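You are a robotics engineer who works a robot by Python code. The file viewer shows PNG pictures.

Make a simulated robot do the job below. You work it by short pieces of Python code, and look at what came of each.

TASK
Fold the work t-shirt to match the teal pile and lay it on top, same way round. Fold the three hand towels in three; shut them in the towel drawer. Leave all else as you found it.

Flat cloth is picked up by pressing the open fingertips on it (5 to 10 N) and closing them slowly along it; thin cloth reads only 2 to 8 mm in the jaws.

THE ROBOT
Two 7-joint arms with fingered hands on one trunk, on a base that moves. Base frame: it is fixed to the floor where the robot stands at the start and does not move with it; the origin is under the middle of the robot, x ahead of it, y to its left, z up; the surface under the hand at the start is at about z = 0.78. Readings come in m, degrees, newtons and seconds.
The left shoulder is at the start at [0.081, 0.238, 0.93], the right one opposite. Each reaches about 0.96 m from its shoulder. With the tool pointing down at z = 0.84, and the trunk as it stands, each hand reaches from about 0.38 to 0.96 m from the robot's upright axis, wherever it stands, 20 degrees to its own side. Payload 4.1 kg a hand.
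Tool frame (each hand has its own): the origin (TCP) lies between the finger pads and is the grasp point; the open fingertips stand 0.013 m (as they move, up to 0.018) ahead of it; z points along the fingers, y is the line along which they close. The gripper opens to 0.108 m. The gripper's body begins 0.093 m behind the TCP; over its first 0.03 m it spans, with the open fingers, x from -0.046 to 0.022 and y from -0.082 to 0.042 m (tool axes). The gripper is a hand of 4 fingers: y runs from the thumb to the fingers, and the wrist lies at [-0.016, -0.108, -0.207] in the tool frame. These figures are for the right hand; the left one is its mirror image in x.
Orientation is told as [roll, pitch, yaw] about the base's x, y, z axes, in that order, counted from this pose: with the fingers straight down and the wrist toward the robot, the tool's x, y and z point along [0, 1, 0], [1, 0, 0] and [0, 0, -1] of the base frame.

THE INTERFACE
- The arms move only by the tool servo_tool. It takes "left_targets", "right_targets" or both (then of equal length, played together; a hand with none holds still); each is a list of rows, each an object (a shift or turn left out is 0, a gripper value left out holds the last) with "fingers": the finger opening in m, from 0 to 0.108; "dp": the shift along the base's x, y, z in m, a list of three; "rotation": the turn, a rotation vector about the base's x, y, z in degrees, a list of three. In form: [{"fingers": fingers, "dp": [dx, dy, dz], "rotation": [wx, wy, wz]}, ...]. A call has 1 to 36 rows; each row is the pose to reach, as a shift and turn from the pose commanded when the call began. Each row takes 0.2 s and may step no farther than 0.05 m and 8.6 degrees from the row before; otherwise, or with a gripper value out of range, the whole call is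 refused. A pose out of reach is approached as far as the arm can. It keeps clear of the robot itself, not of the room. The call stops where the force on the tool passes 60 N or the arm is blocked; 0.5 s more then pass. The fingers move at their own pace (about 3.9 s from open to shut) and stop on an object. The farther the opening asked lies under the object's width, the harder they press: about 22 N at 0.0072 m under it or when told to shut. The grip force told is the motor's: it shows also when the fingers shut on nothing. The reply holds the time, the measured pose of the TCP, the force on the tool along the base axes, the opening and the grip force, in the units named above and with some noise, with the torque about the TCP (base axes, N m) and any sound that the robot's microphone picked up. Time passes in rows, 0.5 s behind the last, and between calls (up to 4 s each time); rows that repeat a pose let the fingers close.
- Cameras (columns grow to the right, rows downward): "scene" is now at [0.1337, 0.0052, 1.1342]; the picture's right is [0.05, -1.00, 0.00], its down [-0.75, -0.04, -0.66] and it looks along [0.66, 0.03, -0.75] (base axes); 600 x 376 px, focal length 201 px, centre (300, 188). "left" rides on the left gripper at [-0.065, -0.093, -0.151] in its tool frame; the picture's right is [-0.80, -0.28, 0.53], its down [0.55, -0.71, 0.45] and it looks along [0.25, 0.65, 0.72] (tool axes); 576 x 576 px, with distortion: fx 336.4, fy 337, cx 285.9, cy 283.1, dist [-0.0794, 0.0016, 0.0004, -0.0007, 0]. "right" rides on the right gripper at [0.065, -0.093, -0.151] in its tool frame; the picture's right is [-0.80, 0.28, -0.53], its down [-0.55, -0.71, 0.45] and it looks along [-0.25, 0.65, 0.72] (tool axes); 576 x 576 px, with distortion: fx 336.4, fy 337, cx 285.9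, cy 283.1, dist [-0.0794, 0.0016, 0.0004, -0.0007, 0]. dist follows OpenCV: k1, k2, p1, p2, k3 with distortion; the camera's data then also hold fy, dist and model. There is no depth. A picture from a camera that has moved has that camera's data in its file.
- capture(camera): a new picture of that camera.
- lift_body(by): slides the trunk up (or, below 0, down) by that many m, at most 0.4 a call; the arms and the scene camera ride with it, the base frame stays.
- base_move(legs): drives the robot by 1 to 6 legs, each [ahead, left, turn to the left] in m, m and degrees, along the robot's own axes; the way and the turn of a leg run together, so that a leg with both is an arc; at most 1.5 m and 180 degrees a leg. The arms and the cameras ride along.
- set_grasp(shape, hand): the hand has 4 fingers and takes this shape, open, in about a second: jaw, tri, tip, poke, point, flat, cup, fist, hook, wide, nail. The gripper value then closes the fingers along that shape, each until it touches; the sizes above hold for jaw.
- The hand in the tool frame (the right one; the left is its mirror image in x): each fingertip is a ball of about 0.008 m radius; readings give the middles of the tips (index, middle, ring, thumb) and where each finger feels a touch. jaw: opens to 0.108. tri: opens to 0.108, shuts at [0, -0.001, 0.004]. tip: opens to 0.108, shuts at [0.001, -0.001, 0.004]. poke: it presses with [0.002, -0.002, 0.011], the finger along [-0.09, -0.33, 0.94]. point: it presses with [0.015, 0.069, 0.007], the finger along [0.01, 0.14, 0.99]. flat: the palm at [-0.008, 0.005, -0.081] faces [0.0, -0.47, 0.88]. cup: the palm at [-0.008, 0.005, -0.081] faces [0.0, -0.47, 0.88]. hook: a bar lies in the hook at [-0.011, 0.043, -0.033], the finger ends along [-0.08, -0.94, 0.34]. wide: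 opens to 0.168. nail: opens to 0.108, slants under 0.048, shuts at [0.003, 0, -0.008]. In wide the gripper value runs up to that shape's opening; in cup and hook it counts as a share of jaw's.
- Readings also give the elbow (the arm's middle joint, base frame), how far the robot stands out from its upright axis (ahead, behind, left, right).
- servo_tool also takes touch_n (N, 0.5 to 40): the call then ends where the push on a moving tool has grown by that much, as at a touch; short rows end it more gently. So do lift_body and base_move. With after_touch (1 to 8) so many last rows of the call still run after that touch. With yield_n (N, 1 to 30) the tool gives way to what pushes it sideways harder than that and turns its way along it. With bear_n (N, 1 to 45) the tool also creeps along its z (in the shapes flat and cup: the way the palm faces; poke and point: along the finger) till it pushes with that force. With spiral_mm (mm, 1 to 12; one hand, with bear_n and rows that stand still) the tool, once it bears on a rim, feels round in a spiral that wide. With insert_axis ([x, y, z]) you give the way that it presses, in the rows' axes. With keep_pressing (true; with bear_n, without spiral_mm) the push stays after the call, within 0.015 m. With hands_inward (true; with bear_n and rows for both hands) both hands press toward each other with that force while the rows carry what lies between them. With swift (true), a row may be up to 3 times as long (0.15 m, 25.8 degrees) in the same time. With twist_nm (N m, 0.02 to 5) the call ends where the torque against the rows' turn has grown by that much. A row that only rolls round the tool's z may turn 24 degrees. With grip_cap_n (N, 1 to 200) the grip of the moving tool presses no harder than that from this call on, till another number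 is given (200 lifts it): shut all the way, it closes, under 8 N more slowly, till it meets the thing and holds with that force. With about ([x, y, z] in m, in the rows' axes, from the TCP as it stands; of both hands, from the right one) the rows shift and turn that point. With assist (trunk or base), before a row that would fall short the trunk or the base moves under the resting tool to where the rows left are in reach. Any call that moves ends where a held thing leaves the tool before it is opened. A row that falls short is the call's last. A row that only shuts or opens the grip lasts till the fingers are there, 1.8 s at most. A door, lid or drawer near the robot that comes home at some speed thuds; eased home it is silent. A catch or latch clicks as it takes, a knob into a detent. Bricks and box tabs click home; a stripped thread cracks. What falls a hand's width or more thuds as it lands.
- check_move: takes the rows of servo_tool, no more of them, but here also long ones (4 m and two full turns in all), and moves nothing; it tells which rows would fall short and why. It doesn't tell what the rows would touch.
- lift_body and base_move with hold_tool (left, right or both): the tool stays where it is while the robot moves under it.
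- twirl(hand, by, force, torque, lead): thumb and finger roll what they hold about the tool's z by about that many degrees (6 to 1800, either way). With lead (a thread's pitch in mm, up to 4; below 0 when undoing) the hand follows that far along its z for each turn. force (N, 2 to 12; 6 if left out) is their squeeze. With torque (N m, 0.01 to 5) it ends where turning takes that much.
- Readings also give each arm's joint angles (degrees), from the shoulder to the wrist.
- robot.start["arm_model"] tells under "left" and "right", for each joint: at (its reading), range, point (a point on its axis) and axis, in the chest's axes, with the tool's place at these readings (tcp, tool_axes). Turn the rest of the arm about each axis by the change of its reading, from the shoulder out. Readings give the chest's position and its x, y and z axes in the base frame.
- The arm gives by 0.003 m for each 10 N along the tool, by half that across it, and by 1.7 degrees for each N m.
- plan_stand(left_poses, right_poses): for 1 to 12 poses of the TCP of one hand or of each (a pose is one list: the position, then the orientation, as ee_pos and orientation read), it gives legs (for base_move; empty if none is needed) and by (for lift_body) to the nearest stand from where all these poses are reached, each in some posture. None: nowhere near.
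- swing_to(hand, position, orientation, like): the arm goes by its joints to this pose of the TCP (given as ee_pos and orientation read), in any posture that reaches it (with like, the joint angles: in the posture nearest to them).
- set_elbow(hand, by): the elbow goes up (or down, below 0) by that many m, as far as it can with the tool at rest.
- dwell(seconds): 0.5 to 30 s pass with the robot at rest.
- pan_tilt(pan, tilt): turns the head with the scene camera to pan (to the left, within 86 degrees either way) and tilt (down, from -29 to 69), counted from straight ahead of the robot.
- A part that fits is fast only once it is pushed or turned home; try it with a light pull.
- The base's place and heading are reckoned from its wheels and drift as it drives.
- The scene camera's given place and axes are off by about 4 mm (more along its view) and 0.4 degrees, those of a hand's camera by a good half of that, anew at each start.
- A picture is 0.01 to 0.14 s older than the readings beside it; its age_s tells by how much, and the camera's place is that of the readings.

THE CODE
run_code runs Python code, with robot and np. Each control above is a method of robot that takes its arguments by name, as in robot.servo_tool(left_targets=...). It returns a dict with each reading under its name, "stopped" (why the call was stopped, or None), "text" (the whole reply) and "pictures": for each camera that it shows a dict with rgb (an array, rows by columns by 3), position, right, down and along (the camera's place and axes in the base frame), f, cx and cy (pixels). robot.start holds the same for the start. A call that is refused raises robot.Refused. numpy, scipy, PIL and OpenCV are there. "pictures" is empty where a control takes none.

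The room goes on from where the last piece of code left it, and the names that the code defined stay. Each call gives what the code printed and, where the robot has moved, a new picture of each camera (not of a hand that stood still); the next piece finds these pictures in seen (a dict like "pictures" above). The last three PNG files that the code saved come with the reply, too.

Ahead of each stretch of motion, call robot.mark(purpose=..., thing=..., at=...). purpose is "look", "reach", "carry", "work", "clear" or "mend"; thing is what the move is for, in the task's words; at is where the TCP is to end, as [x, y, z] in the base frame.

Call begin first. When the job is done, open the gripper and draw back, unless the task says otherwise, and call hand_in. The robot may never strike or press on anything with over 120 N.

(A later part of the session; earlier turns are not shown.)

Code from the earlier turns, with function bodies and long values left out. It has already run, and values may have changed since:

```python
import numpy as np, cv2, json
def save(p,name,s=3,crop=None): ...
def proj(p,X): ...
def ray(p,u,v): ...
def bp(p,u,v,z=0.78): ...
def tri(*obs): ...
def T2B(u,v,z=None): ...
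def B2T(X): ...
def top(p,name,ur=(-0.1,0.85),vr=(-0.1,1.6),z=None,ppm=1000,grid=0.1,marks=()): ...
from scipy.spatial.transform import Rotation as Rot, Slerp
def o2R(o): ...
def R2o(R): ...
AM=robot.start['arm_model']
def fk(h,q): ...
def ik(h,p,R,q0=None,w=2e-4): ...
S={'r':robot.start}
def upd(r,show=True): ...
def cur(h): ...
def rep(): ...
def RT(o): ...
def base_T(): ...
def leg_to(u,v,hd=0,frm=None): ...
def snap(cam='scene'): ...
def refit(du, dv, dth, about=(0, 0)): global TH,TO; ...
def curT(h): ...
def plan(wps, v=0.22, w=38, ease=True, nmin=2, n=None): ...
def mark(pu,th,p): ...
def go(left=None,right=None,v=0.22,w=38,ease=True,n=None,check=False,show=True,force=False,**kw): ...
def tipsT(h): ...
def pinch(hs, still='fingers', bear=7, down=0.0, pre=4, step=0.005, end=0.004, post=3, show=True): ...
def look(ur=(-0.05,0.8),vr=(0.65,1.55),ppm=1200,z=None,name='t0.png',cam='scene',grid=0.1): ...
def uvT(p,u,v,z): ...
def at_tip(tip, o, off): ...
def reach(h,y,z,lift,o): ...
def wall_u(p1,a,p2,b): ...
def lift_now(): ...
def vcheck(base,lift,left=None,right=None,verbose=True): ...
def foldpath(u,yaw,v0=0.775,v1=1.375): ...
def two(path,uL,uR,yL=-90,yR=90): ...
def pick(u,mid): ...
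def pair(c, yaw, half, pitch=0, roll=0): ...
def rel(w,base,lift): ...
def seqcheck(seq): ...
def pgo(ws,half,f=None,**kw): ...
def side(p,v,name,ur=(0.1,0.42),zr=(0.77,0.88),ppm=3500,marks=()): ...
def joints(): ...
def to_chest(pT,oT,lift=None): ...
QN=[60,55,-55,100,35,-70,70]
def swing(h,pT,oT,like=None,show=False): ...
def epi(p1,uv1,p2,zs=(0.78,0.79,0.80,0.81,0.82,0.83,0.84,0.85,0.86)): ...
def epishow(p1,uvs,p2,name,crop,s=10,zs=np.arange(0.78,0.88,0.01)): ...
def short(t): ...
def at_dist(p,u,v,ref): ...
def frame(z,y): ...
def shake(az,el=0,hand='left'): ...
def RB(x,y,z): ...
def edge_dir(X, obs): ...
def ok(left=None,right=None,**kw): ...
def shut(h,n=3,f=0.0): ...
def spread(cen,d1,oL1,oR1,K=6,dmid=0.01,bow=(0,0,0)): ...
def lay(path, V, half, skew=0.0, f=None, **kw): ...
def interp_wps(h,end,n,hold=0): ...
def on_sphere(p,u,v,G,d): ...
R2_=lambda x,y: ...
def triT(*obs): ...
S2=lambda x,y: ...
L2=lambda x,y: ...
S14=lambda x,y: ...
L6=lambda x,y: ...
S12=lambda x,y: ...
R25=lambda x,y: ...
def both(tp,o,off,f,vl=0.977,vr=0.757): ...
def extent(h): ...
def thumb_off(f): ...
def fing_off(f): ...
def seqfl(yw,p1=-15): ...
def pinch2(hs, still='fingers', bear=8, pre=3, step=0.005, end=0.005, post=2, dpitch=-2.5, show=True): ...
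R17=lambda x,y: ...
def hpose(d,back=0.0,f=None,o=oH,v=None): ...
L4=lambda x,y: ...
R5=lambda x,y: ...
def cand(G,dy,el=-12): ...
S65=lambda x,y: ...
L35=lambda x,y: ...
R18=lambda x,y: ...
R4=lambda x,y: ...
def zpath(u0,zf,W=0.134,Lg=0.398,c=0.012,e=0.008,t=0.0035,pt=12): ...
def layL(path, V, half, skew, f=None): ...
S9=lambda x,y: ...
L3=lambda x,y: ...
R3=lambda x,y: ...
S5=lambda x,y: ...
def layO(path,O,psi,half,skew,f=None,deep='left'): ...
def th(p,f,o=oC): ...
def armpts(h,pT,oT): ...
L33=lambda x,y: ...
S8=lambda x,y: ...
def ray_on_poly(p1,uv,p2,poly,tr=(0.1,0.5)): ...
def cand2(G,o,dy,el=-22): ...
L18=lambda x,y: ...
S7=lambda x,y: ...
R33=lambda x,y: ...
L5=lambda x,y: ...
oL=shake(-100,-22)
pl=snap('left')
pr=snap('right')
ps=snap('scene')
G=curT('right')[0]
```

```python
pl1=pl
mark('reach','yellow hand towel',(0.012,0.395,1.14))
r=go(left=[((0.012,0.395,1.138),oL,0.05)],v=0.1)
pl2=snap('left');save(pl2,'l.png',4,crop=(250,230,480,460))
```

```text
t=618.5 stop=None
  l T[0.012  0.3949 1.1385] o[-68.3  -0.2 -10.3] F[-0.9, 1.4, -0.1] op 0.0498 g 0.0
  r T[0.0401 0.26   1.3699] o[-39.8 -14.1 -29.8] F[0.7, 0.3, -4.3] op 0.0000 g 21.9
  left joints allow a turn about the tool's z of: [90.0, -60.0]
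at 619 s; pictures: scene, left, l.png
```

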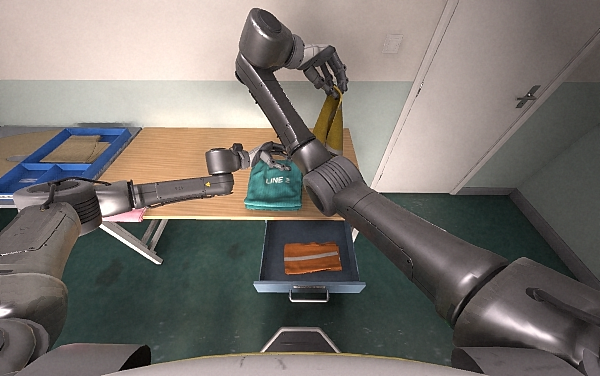

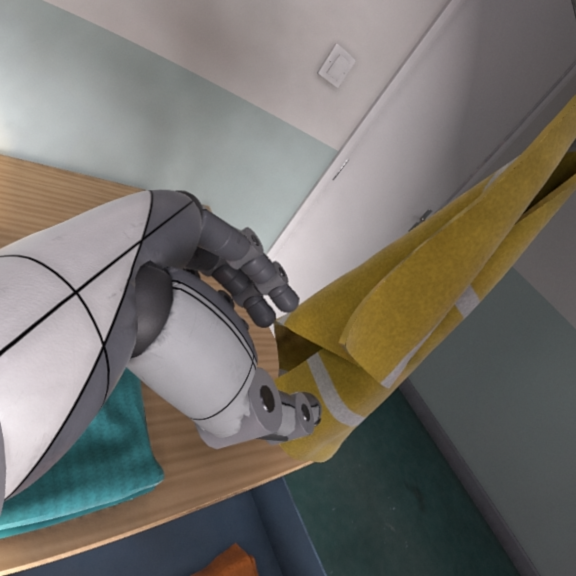

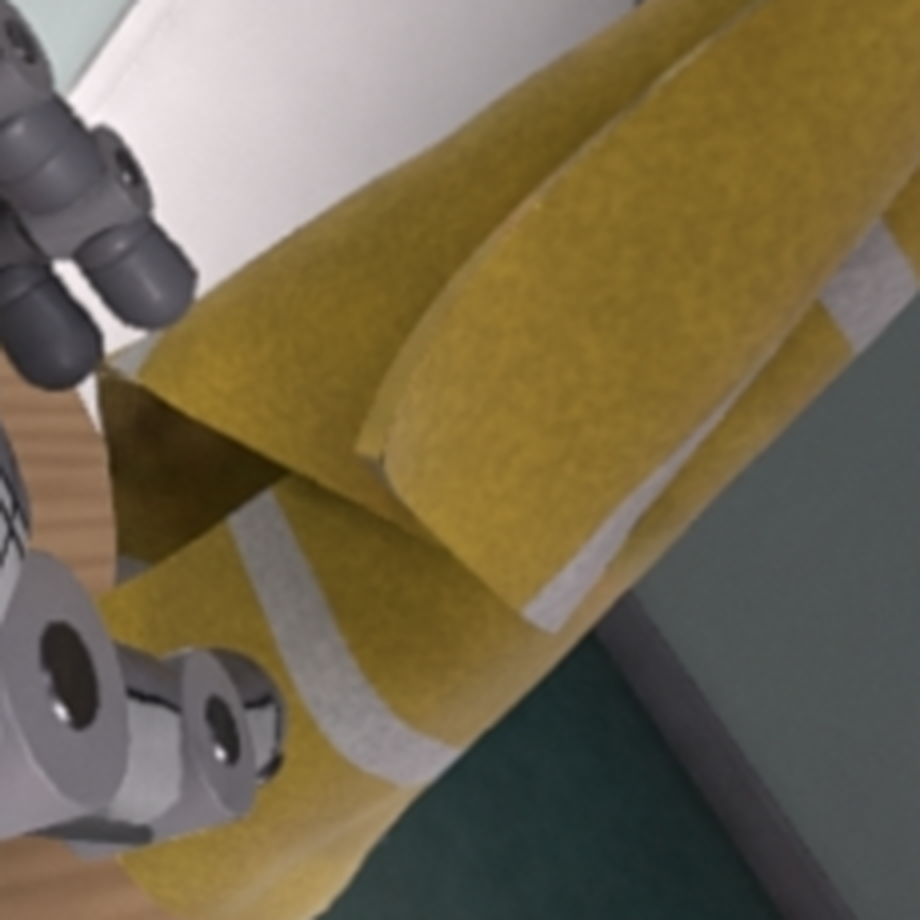

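```python
print(triT((pl1,332.5,388),(pl2,346.3,345.5)))
print(triT((pl1,327,385),(pl2,339.5,342.5)))
print(triT((pl1,365.5,413.8),(pl2,381.5,383)))
print(triT((pl1,371.5,415.5),(pl2,388.5,388)))
print('lobe',triT((pl1,277,346),(pl2,285,326)))
print('lobe',triT((pl1,270,340),(pl2,275,321)))
print(tipsT('left'))
```

```text
(array([-0.0008,  0.3731,  1.1594]), array([0.0015, 0.0015]))
(array([0.0023, 0.3745, 1.1577]), array([0.0018, 0.0018]))
(array([-0.0147,  0.3189,  1.1323]), array([0.0001, 0.0001]))
(array([-0.0164,  0.3037,  1.1256]), array([0.0009, 0.0009]))
lobe (array([0.1062, 0.2705, 1.0392]), array([0.0007, 0.0007]))
lobe (array([0.1327, 0.2514, 1.0138]), array([0.0005, 0.0005]))
[[ 0.042   0.3827  1.1452]
 [ 0.0444  0.3884  1.1285]
 [ 0.0456  0.3991  1.1124]
 [-0.0202  0.3985  1.1345]]
at 619 s; pictures: none, as the robot has not moved
```

```python
mark('reach','yellow hand towel',(-0.006,0.352,1.167))
r=go(left=[((0.003,0.398,1.165),oL,0.05),((-0.001,0.388,1.180),oL,0.05),((-0.006,0.352,1.167),oL,0.04)],v=0.07)
pl3=snap('left');save(pl3,'l.png',3.2,crop=(200,200,490,490));print(tipsT('left'))
```

```text
t=621.0 stop=None
  l T[-0.0061  0.3521  1.1671] o[-67.9   0.3  -9.9] F[-1.3, 0.7, 2.1] op 0.0397 g 0.0
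  r T[0.04   0.2601 1.3699] o[-39.8 -14.1 -29.8] F[0.9, 0.8, -4.5] op 0.0000 g 22.4
  left joints allow a turn about the tool's z of: [120.0, -50.0]
[[ 0.0204  0.3402  1.174 ]
 [ 0.0222  0.3473  1.157 ]
 [ 0.0242  0.357   1.1414]
 [-0.0336  0.3552  1.1645]]
at 621 s; pictures: scene, left, l.png
```

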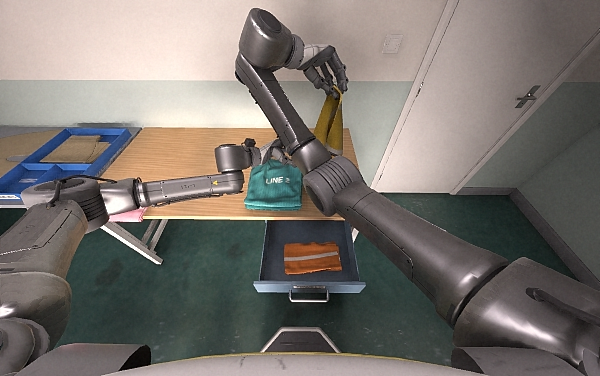

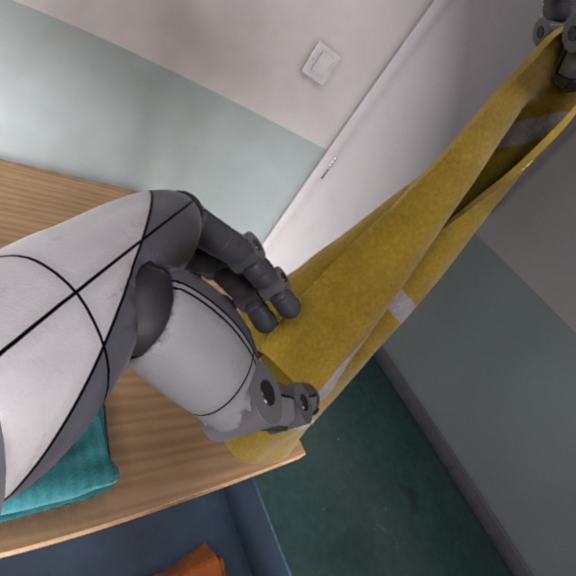

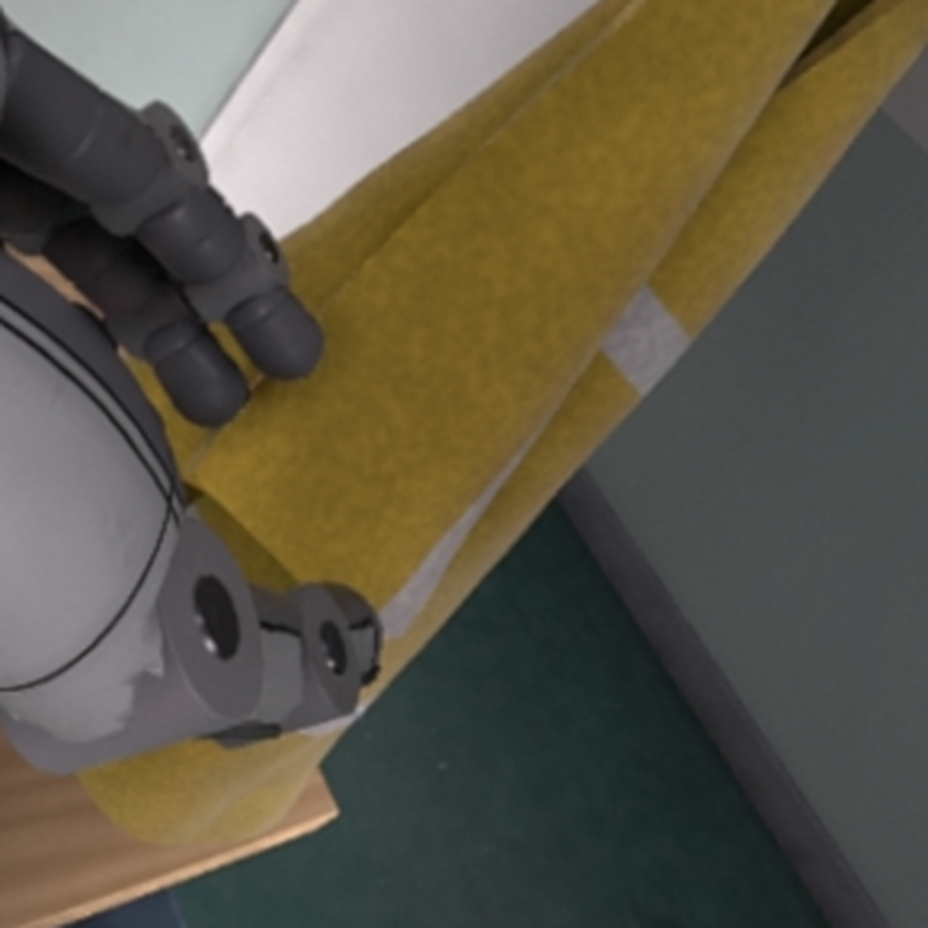

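```python
print(triT((pl1,332.5,388),(pl3,261,351)))
print(triT((pl2,346.3,345.5),(pl3,261,351)))
print(triT((pl1,332.5,388),(pl2,346.3,345.5),(pl3,261,351)))
print('stripe',triT((pl1,371.5,415.5),(pl2,388.5,388),(pl3,324,399)))
print(proj(pl3,T2B(0,0.373,1.159)),proj(pl3,T2B(*curT('left')[0])))
for d in (0.235,0.245,0.255,0.265): print(d,on_sphere(pl3,261,351,G,d))
pl3b=snap('left');save(pl3b,'l.png',6,crop=(230,270,380,420))
save(snap('right'),'r.png',1.6)
```

```text
(array([0.0034, 0.3581, 1.1508]), array([0.002, 0.002]))
(array([0.0104, 0.3484, 1.1428]), array([0., 0.]))
(array([0.0057, 0.3553, 1.1478]), array([0.0027, 0.0018, 0.0018]))
stripe (array([-0.0122,  0.2721,  1.1053]), array([0.0024, 0.0024, 0.0025]))
[247.4407 352.3816] [289.0456 351.313 ]
0.235 [array([-0.042 ,  0.4276,  1.2271]), array([-0.0061,  0.3733,  1.1692])]
0.245 [array([-0.0577,  0.4515,  1.2525]), array([0.0097, 0.3494, 1.1438])]
0.255 [array([-0.0686,  0.4679,  1.27  ]), array([0.0206, 0.333 , 1.1264])]
0.265 [array([-0.0776,  0.4815,  1.2845]), array([0.0296, 0.3193, 1.1119])]
at 621 s; pictures: l.png, r.png
```

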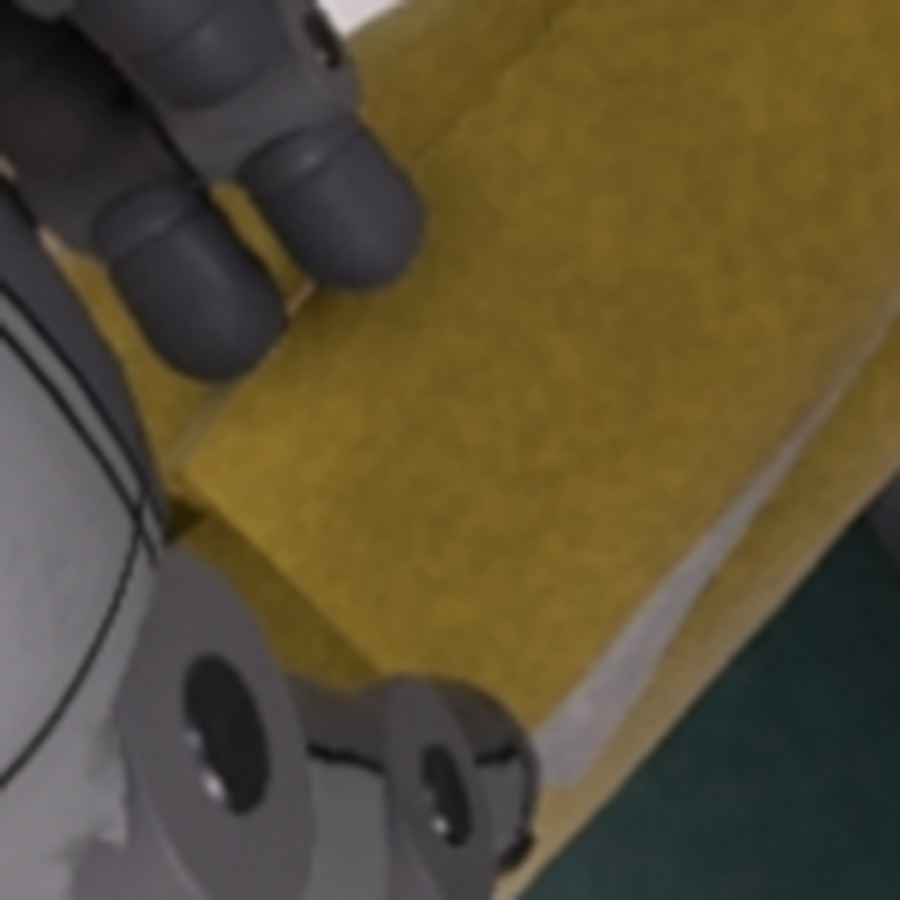

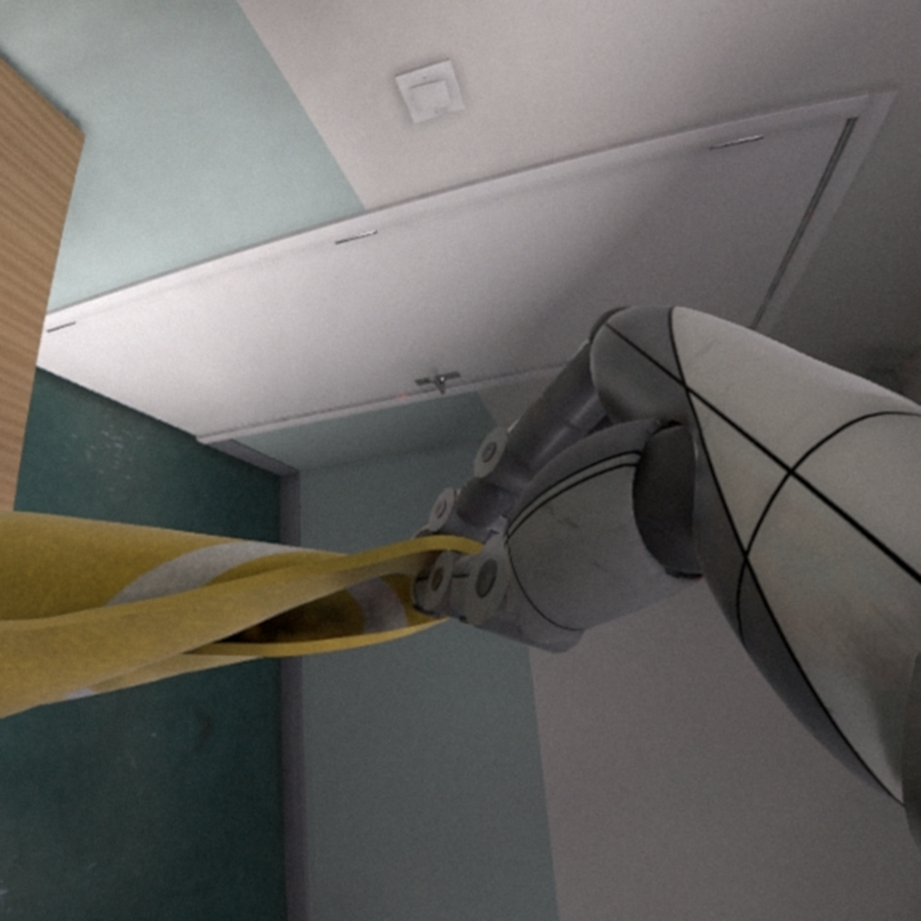

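```python
mark('reach','yellow hand towel',(0.012,0.335,1.152))
r=go(left=[((0.002,0.362,1.168),oL,0.05),((0.017,0.360,1.162),oL,0.05),((0.013,0.334,1.152),oL,0.05)],v=0.05)
robot.dwell(seconds=0.5)
pl4=snap('left');save(pl4,'l.png',5,crop=(210,260,390,440));print(tipsT('left'))
```

```text
t=623.6 stop=None
  l T[0.013  0.3342 1.152 ] o[-67.9  -0.2  -9.9] F[-0.8, 1.1, -0.9] op 0.0485 g 0.0
  r T[0.04   0.2601 1.3699] o[-39.8 -14.1 -29.8] F[1.4, 0.9, -4.4] op 0.0000 g 22.2
  left joints allow a turn about the tool's z of: [100.0, -50.0]
[[ 0.0434  0.3217  1.1595]
 [ 0.0456  0.3284  1.1422]
 [ 0.0479  0.3388  1.126 ]
 [-0.0196  0.3383  1.1476]]
at 624 s; pictures: scene, left, l.png
```

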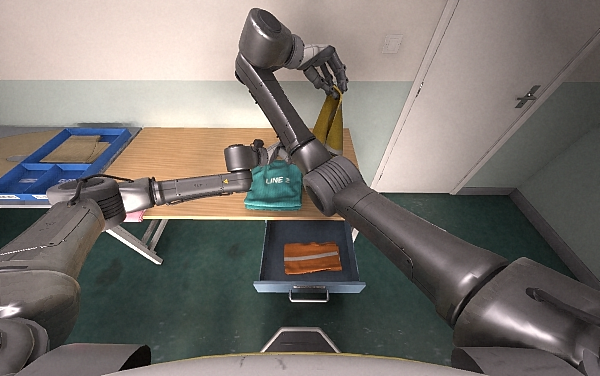

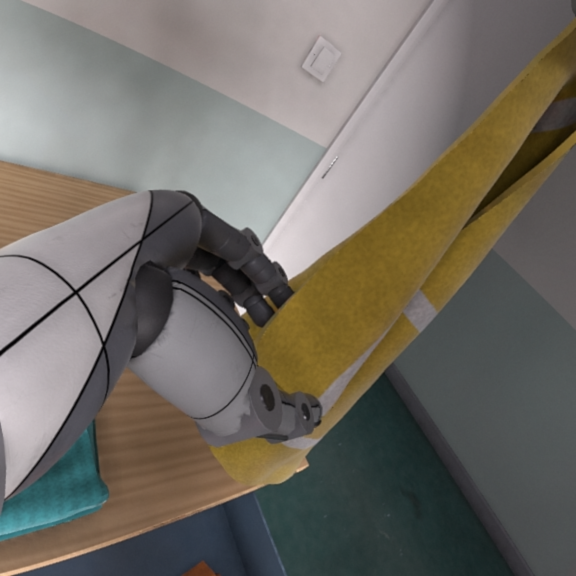

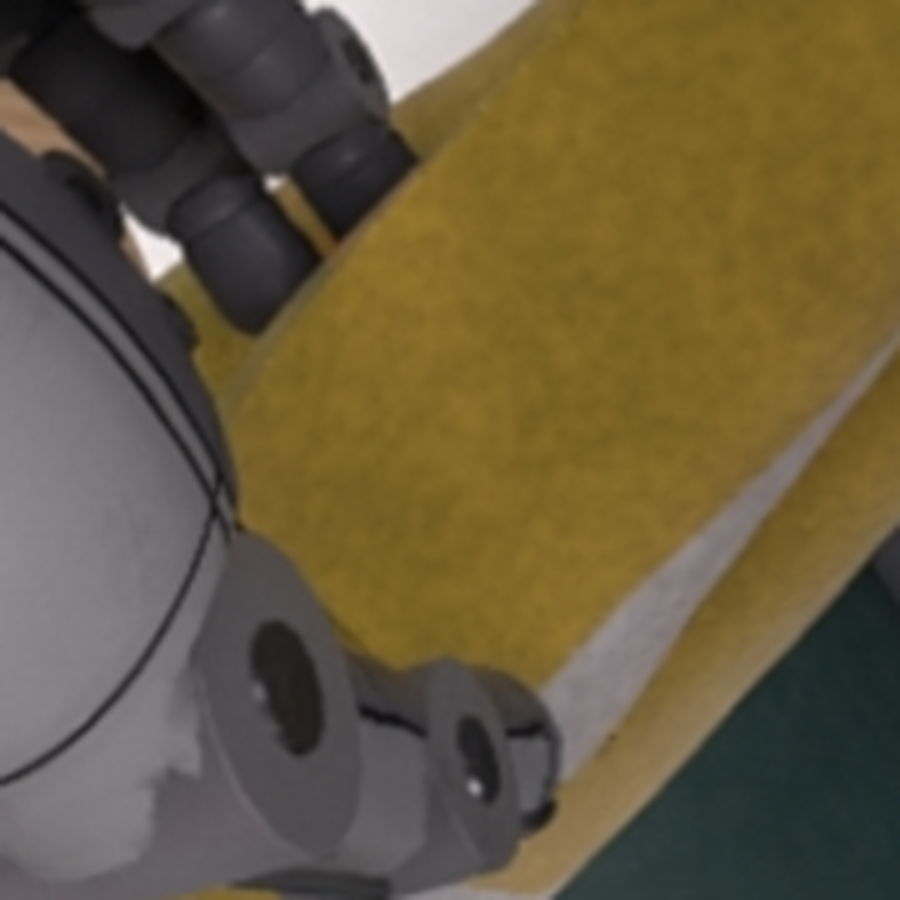

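```python
def in_tool(p,u,v,h,y):
    o,r_=ray(p,u,v);P,R=cur(h);o_=R.T@(o-P);d_=R.T@r_;t=(y-o_[1])/d_[1];X=o_+t*d_;return X.round(4),B2T(P+R@X).round(4)
for y in (-0.005,0.005,0.015):
    print(y,[in_tool(pl4,u,v,'left',y)[0] for u,v in((293,293),(275,312),(261,328),(255,345))], in_tool(pl4,283,387,'left',y)[0])
# hem polyline from pl3 x pl4
print(triT((pl3b,321,400),(pl4,321,415)))
```

```text
-0.005 [array([-0.0302, -0.005 , -0.0457]), array([-0.0179, -0.005 , -0.0418]), array([-0.0071, -0.005 , -0.0379]), array([ 0.003 , -0.005 , -0.0294])] [ 0.0212 -0.005   0.0226]
0.005 [array([-0.0262,  0.005 , -0.0338]), array([-0.0126,  0.005 , -0.0295]), array([-0.0005,  0.005 , -0.0251]), array([ 0.0107,  0.005 , -0.0156])] [0.031  0.005  0.0423]
0.015 [array([-0.0223,  0.015 , -0.0218]), array([-0.0072,  0.015 , -0.0171]), array([ 0.0061,  0.015 , -0.0122]), array([ 0.0184,  0.015 , -0.0019])] [0.0408 0.015  0.0619]
(array([0.0014, 0.2297, 1.0613]), array([0.0031, 0.0031]))
at 624 s; pictures: none, as the robot has not moved
```

```python
mark('reach','yellow hand towel',(0.013,0.334,1.152))
shut('left',3)
pl5=snap('left');save(pl5,'l.png',5,crop=(210,260,390,440));print(tipsT('left'))
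print(np.linalg.norm(curT('left')[0]-curT('right')[0]))
```

```text
t=627.8 stop=None
  l T[0.0131 0.3342 1.1519] o[-67.9  -0.2  -9.9] F[-0.8, 1.0, -0.9] op 0.0000 g 22.2
  r T[0.04   0.2599 1.3698] o[-39.8 -14.1 -29.8] F[1.5, 0.8, -4.4] op 0.0000 g 22.2
  left joints allow a turn about the tool's z of: [100.0, -50.0]
[[0.0198 0.3237 1.158 ]
 [0.0125 0.3352 1.1367]
 [0.013  0.3446 1.1278]
 [0.0075 0.3309 1.152 ]]
0.2317738121531421
at 628 s; pictures: scene, left, l.png
```

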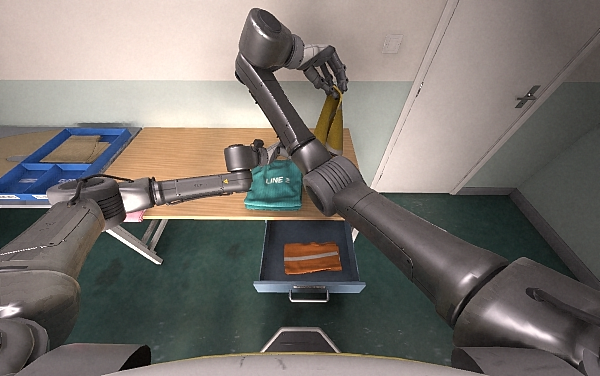

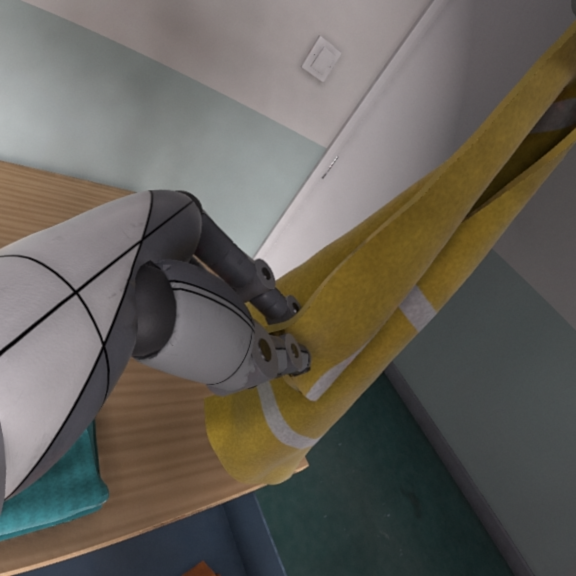

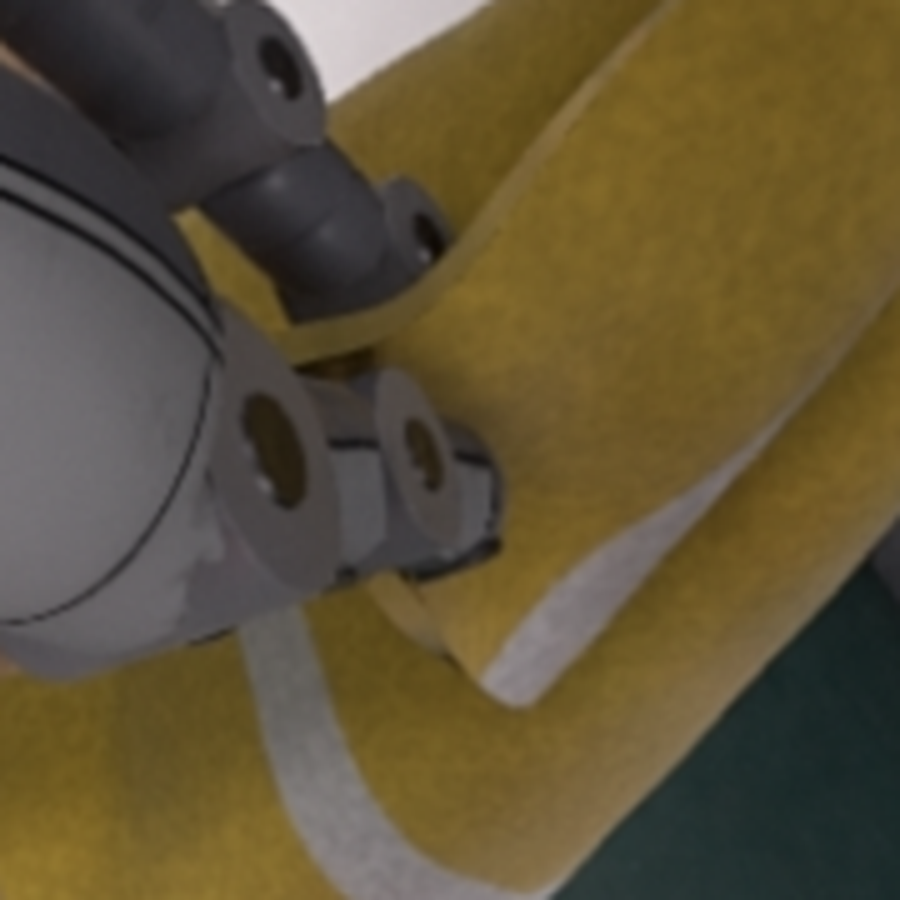

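```python
Lw,Rw=spread((-0.06,0.30,1.28),0.226,(0,-10,0),(0,-10,0))
print(go(Lw,Rw,v=0.12,check=True))
Lw,Rw=spread((-0.10,0.30,1.25),0.226,(0,0,0),(0,0,0))
print(go(Lw,Rw,v=0.12,check=True))
```

```text
12 right hand would fall short: row 10, 11, 12 (row 10: the arm would meet the robot's body; short by 0.017 m and 6.0 degrees; another posture of the arm reaches the last pose; with assist the robot looks for a place from which the rows are in reach)
False
12 right hand would fall short: row 4, 5, 6, 7, 10, 11, 12 (row 4: the arm would meet the robot's body; short by 0.004 m and 1.0 degrees; another posture of the arm reaches the last pose; with assist the robot looks for a place from which the rows are in reach)
False
at 632 s; pictures: scene
```

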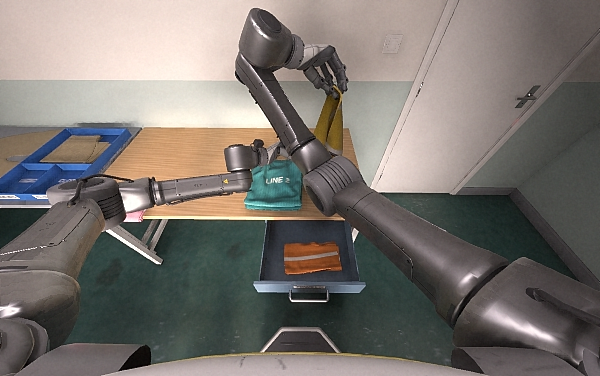

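```python
for cen,o in [((-0.02,0.30,1.30),(0,-10,0)),((-0.02,0.28,1.28),(0,-10,0)),((0.0,0.28,1.30),(0,0,0)),((-0.05,0.28,1.28),(0,-25,0)),((-0.05,0.26,1.28),(0,-10,0)),((0.02,0.26,1.30),(0,10,0)),((-0.05,0.28,1.28),(0,10,0))]:
    Lw,Rw=spread(cen,0.226,o,o)
    print(cen,o,end=' ');go(Lw,Rw,v=0.12,check=True)
print([ (j['range']) for j in robot.start['arm_model']['right']['joints']] if 'joints' in robot.start['arm_model']['right'] else robot.start['arm_model']['right'].keys())
```

```text
(-0.02, 0.3, 1.3) (0, -10, 0) 12 every row is in reach
(-0.02, 0.28, 1.28) (0, -10, 0) 12 every row is in reach
(0.0, 0.28, 1.3) (0, 0, 0) 12 right hand would fall short: row 11, 12 (row 11: the arm would meet the robot's body; short by 0.005 m and 2.0 degrees; another posture of the arm reaches the last pose; with assist the robot looks for a place from which the rows are in reach)
(-0.05, 0.28, 1.28) (0, -25, 0) 12 every row is in reach
(-0.05, 0.26, 1.28) (0, -10, 0) 12 right hand would fall short: row 12 (row 12: the arm would meet the robot's body; short by 0.005 m and 2.0 degrees; another posture of the arm reaches the last pose; with assist the robot looks for a place from which the rows are in reach)
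(0.02, 0.26, 1.3) (0, 10, 0) 11 right hand would fall short: row 10, 11 (row 10: the arm would meet the robot's body; short by 0.005 m and 2.0 degrees; another posture of the arm reaches the last pose; with assist the robot looks for a place from which the rows are in reach)
(-0.05, 0.28, 1.28) (0, 10, 0) 11 left hand would fall short: row 7 (row 7: the arm would meet the other arm; short by 0.015 m and 6.0 degrees; the last pose is in reach with the trunk moved by -0.3 m; with assist the robot looks for a place from which the rows are in reach)
right hand would fall short: row 5, 6, 7, 9, 10, 11 (row 5: the arm would meet the robot's body; short by 0.017 m and 6.0 degrees; another posture of the arm reaches the last pose; with assist the robot looks for a place from which the rows are in reach)
dict_keys(['at', 'range', 'point', 'axis', 'slides', 'tcp', 'tool_axes'])
at 636 s; pictures: scene
```

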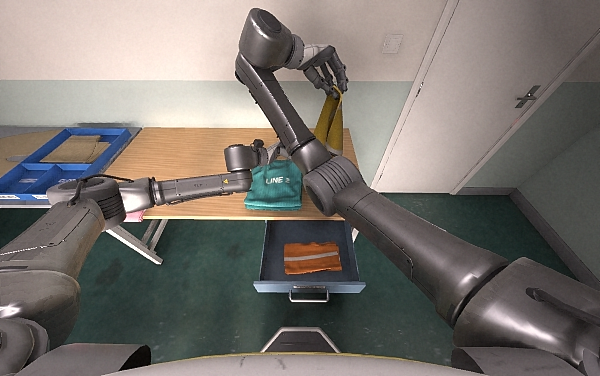

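```python
print(AM['right']['range'],QN)
def manifold(h,pT,oT,q0,steps=40,sg=1,st=5):
    p,R=to_chest(pT,oT);rg=np.array(AM[h]['range']);q=np.array(q0,float);out=[]
    def err(q):
        a,b,_=fk(h,q);return np.r_[a-p,0.2*Rot.from_matrix(b@R.T).as_rotvec()]
    def J(q): return np.array([(err(q+np.eye(7)[i]*0.01)-err(q))/0.01 for i in range(7)]).T
    n0=None
    r=S['r'];C=np.array(r['chest axes']).T;c=np.array(r['chest position'])
    for k in range(steps):
        for _ in range(30):
            dq=-np.linalg.pinv(J(q))@err(q);q=q+dq*min(1,8/max(1e-9,np.abs(dq).max()))
            if np.linalg.norm(err(q))<1e-5:break
        n=np.linalg.svd(J(q))[2][-1]
        if n0 is None: n=n*sg*np.sign(n[1] if abs(n[1])>1e-3 else 1)
        elif n@n0<0:n=-n
        n0=n;el=B2T(C@fk(h,q)[2][3]+c)
        out.append((q.round(),el.round(2),bool(((q>rg[:,0])&(q<rg[:,1])).all())))
        q=q+n*st
    return out
qR=[70.5,-13.7,-7.3,59.8,-60.0,-116.1,20.3]
for pT,oT in [((-0.02,0.187,1.30),(0,-10,0)),((-0.05,0.167,1.28),(0,-30,0))]:
    print(pT,oT)
    for x in manifold('right',pT,oT,qR,steps=22,sg=1,st=15): print(x)
```

```text
[[-66.0, 170.0], [-23.0, 147.0], [-147.0, 147.0], [2.0, 144.0], [-164.0, 164.0], [-115.0, 115.0], [-172.0, 172.0]] [60, 55, -55, 100, 35, -70, 70]
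(-0.02, 0.187, 1.3) (0, -10, 0)
(array([  50.,  -17.,   11.,  117.,  -25., -112.,   -8.]), array([-0.3 ,  0.27,  1.2 ]), True)
(array([  47.,  -11.,    5.,  118.,  -18., -114.,    0.]), array([-0.3 ,  0.23,  1.18]), True)
(array([  46.,   -4.,   -2.,  119.,  -11., -117.,    9.]), array([-0.29,  0.18,  1.17]), False)
(array([  45.,    3.,   -7.,  121.,   -3., -118.,   18.]), array([-0.28,  0.14,  1.17]), False)
(array([  44.,   11.,  -12.,  122.,    4., -118.,   27.]), array([-0.28,  0.09,  1.18]), False)
(array([  45.,   18.,  -17.,  124.,   12., -116.,   36.]), array([-0.28,  0.05,  1.19]), False)
(array([  46.,   26.,  -22.,  125.,   19., -114.,   45.]), array([-0.27,  0.  ,  1.21]), True)
(array([  48.,   33.,  -28.,  127.,   25., -110.,   53.]), array([-0.27, -0.04,  1.24]), True)
(array([  51.,   41.,  -34.,  128.,   31., -106.,   61.]), array([-0.27, -0.08,  1.28]), True)
(array([  55.,   48.,  -41.,  129.,   36., -100.,   69.]), array([-0.27, -0.11,  1.32]), True)
(array([ 60.,  54., -49., 129.,  39., -95.,  75.]), array([-0.28, -0.13,  1.36]), True)
(array([ 66.,  60., -58., 130.,  42., -89.,  81.]), array([-0.28, -0.14,  1.41]), True)
(array([ 73.,  64., -67., 131.,  43., -83.,  86.]), array([-0.28, -0.15,  1.45]), True)
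(array([ 81.,  66., -78., 131.,  44., -78.,  91.]), array([-0.29, -0.15,  1.49]), True)
(array([ 89.,  68., -88., 131.,  44., -72.,  95.]), array([-0.29, -0.14,  1.52]), True)
(array([ 98.,  68., -99., 131.,  44., -67.,  99.]), array([-0.3 , -0.14,  1.56]), True)
(array([ 106.,   68., -109.,  131.,   43.,  -62.,  104.]), array([-0.3 , -0.12,  1.59]), True)
(array([ 114.,   66., -119.,  131.,   42.,  -57.,  109.]), array([-0.31, -0.11,  1.62]), True)
(array([ 121.,   64., -129.,  130.,   40.,  -52.,  115.]), array([-0.31, -0.09,  1.65]), True)
(array([ 127.,   60., -138.,  129.,   37.,  -46.,  121.]), array([-0.32, -0.06,  1.68]), True)
(array([ 133.,   56., -147.,  129.,   34.,  -41.,  129.]), array([-0.32, -0.03,  1.71]), True)
(array([ 137.,   51., -154.,  128.,   28.,  -35.,  137.]), array([-0.32, -0.  ,  1.73]), False)
(-0.05, 0.167, 1.28) (0, -30, 0)
(array([ 29., -14.,  -2., 134., -19., -93.,  -4.]), array([-0.39,  0.23,  1.11]), True)
(array([ 28.,  -5.,  -8., 134., -16., -95.,   6.]), array([-0.38,  0.17,  1.1 ]), True)
(array([ 27.,   4., -13., 135., -13., -96.,  16.]), array([-0.38,  0.11,  1.1 ]), True)
(array([ 27.,  13., -18., 136.,  -9., -96.,  26.]), array([-0.37,  0.06,  1.11]), True)
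(array([ 29.,  22., -24., 136.,  -6., -96.,  37.]), array([-0.36,  0.  ,  1.12]), True)
(array([ 31.,  31., -29., 137.,  -2., -95.,  47.]), array([-0.36, -0.05,  1.15]), True)
(array([ 33.,  39., -35., 138.,   0., -94.,  56.]), array([-0.35, -0.09,  1.19]), True)
(array([ 37.,  47., -42., 139.,   3., -92.,  66.]), array([-0.34, -0.12,  1.23]), True)
(array([ 42.,  54., -49., 139.,   5., -90.,  75.]), array([-0.33, -0.15,  1.28]), True)
(array([ 48.,  60., -58., 140.,   6., -88.,  83.]), array([-0.33, -0.17,  1.32]), True)
(array([ 55.,  65., -67., 140.,   6., -86.,  91.]), array([-0.32, -0.18,  1.37]), True)
(array([ 63.,  68., -77., 140.,   6., -83.,  98.]), array([-0.32, -0.18,  1.41]), True)
(array([ 72.,  70., -87., 141.,   6., -81., 104.]), array([-0.32, -0.18,  1.45]), True)
(array([ 80.,  71., -98., 141.,   6., -80., 110.]), array([-0.31, -0.17,  1.48]), True)
(array([  89.,   71., -108.,  140.,    5.,  -78.,  116.]), array([-0.31, -0.16,  1.52]), True)
(array([  97.,   70., -119.,  140.,    4.,  -76.,  122.]), array([-0.31, -0.15,  1.55]), True)
(array([ 106.,   68., -129.,  140.,    3.,  -74.,  129.]), array([-0.3 , -0.13,  1.58]), True)
(array([ 114.,   65., -139.,  139.,    2.,  -72.,  136.]), array([-0.3 , -0.11,  1.62]), True)
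(array([ 121.,   61., -148.,  139.,    0.,  -70.,  144.]), array([-0.3 , -0.08,  1.65]), False)
(array([ 127.,   55., -156.,  138.,   -1.,  -68.,  153.]), array([-0.3 , -0.04,  1.68]), False)
(array([ 132.,   48., -163.,  137.,   -3.,  -66.,  162.]), array([-0.3,  0. ,  1.7]), False)
(array([ 136.,   41., -170.,  137.,   -5.,  -65.,  173.]), array([-0.3 ,  0.05,  1.72]), False)
at 636 s; pictures: none, as the robot has not moved
```

```python
Lw,Rw=spread((-0.05,0.28,1.28),0.224,(0,-27,0),(0,-27,0))
mark('work','yellow hand towel',(-0.05,0.28,1.28))
r=go(Lw,Rw,v=0.12);joints()
ps=snap('scene');save(ps,'s.png',3,crop=(150,60,450,340))
```

```text
t=640.1 stop=None
  l T[-0.0499  0.3905  1.2802] o[ -0.5 -27.2   0. ] F[-1.5, 1.4, 0.5] op 0.0000 g 21.8
  r T[-0.0504  0.1672  1.2803] o[ -0.2 -26.5  -0.3] F[1.3, -2.1, -0.1] op 0.0000 g 22.2
  left joints allow a turn about the tool's z of: [230.0, -50.0]
  right joints allow a turn about the tool's z of: [30.0, -280.0]
left [90.6, 46.3, -97.2, 134.1, 20.2, -93.6, 116.8] elbow [-0.2181  0.7387  1.492 ]
right [29.9, 4.6, -13.2, 134.5, -11.2, -101.2, 17.3] elbow [-0.3624  0.1104  1.106 ]
at 640 s; pictures: scene, right, left, s.png
```

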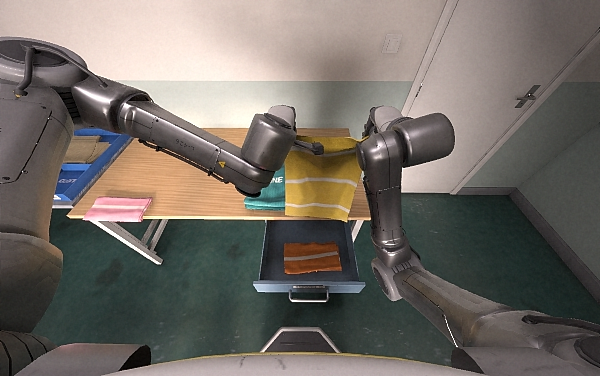

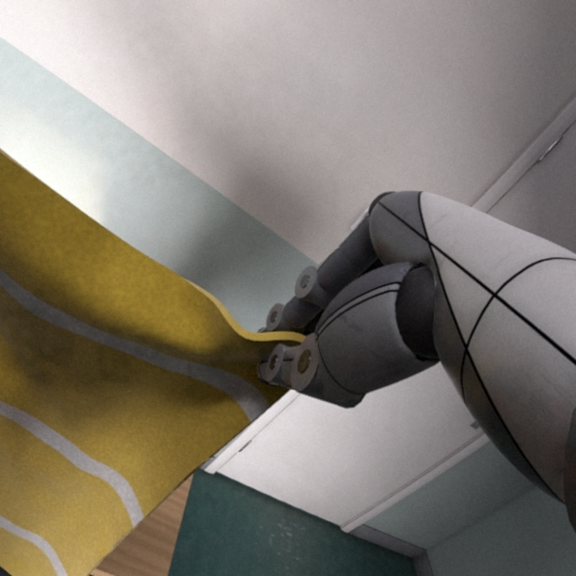

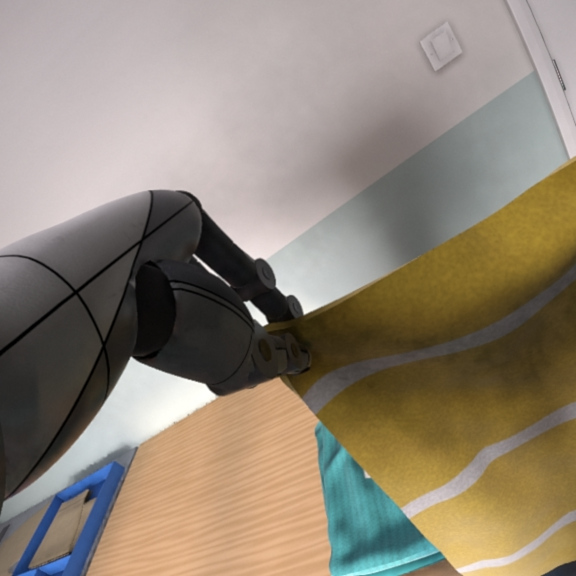

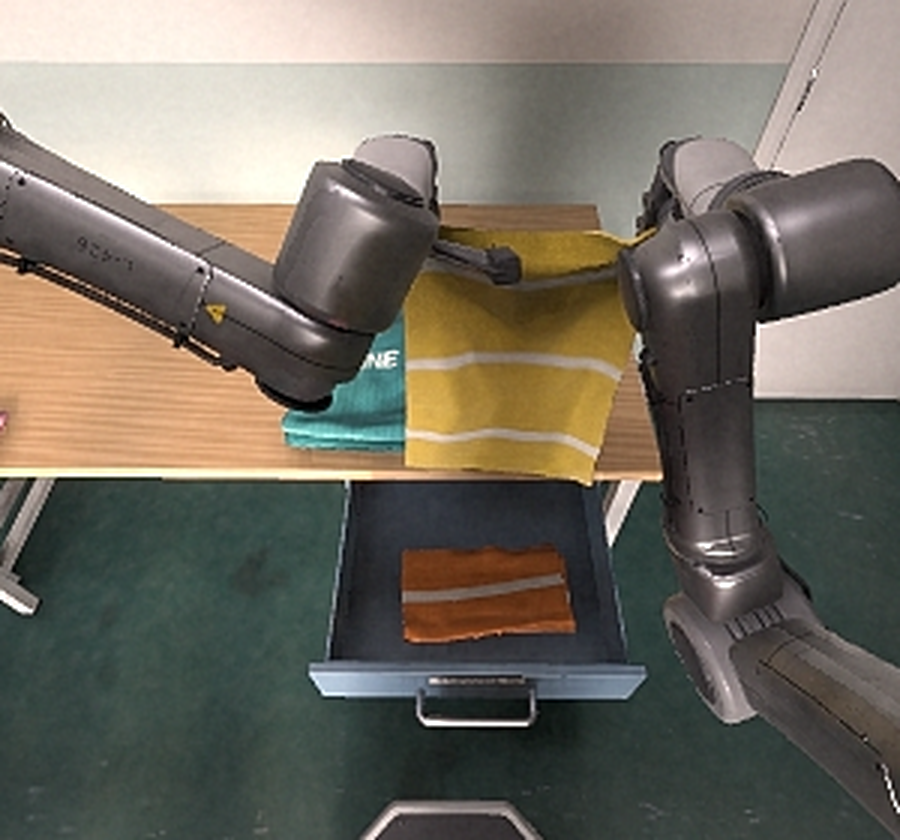

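```python
ps=snap('scene');pl=snap('left');pr=snap('right')
save(ps,'s.png',8,crop=(270,170,380,290));save(pl,'l.png',1.6);save(pr,'r.png',1.6)
A,B,C=zpath(0,0.662,W=0.136,Lg=0.405,c=0.012)
print(A,B,C)
Lw,Rw=layO([(-0.02,1.16,-5,0)]+A[:1],(-0.225,0.295),4,0.112,0)
go(Lw,Rw,v=0.12,check=True)
```

```text
[(-0.004, 1.082, 12, 0), (0.008, 1.0650000000000002, 12, 0), (0.045, 1.0340000000000003, 12, 0), (0.128, 0.9510000000000002, 12, 0)] [(0.101, 0.9035, 8, 0), (0.008, 0.8105, 4, 0)] [(0.05, np.float64(0.7757780695607555), 8, -0.3), (0.092, np.float64(0.7382841614740049), 12, -0.7), (0.113, 0.6900000000000001, 14, -1.0)]
16 left hand would fall short: row 6, 7, 8, 9, 10, 11, 12, 13, 14, 15, 16 (row 6: the arm would meet the robot's body; short by 0.015 m and 1.0 degrees; another posture of the arm reaches the last pose; with assist the robot looks for a place from which the rows are in reach)
right hand would fall short: row 4, 5, 6, 7, 8, 9, 10, 11, 12, 13, 14, 15, 16 (row 4: the arm would meet the robot's body; short by 0.022 m and 1.0 degrees; another posture of the arm reaches the last pose; with assist the robot looks for a place from which the rows are in reach)
at 643 s; pictures: scene, s.png, l.png, r.png
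```

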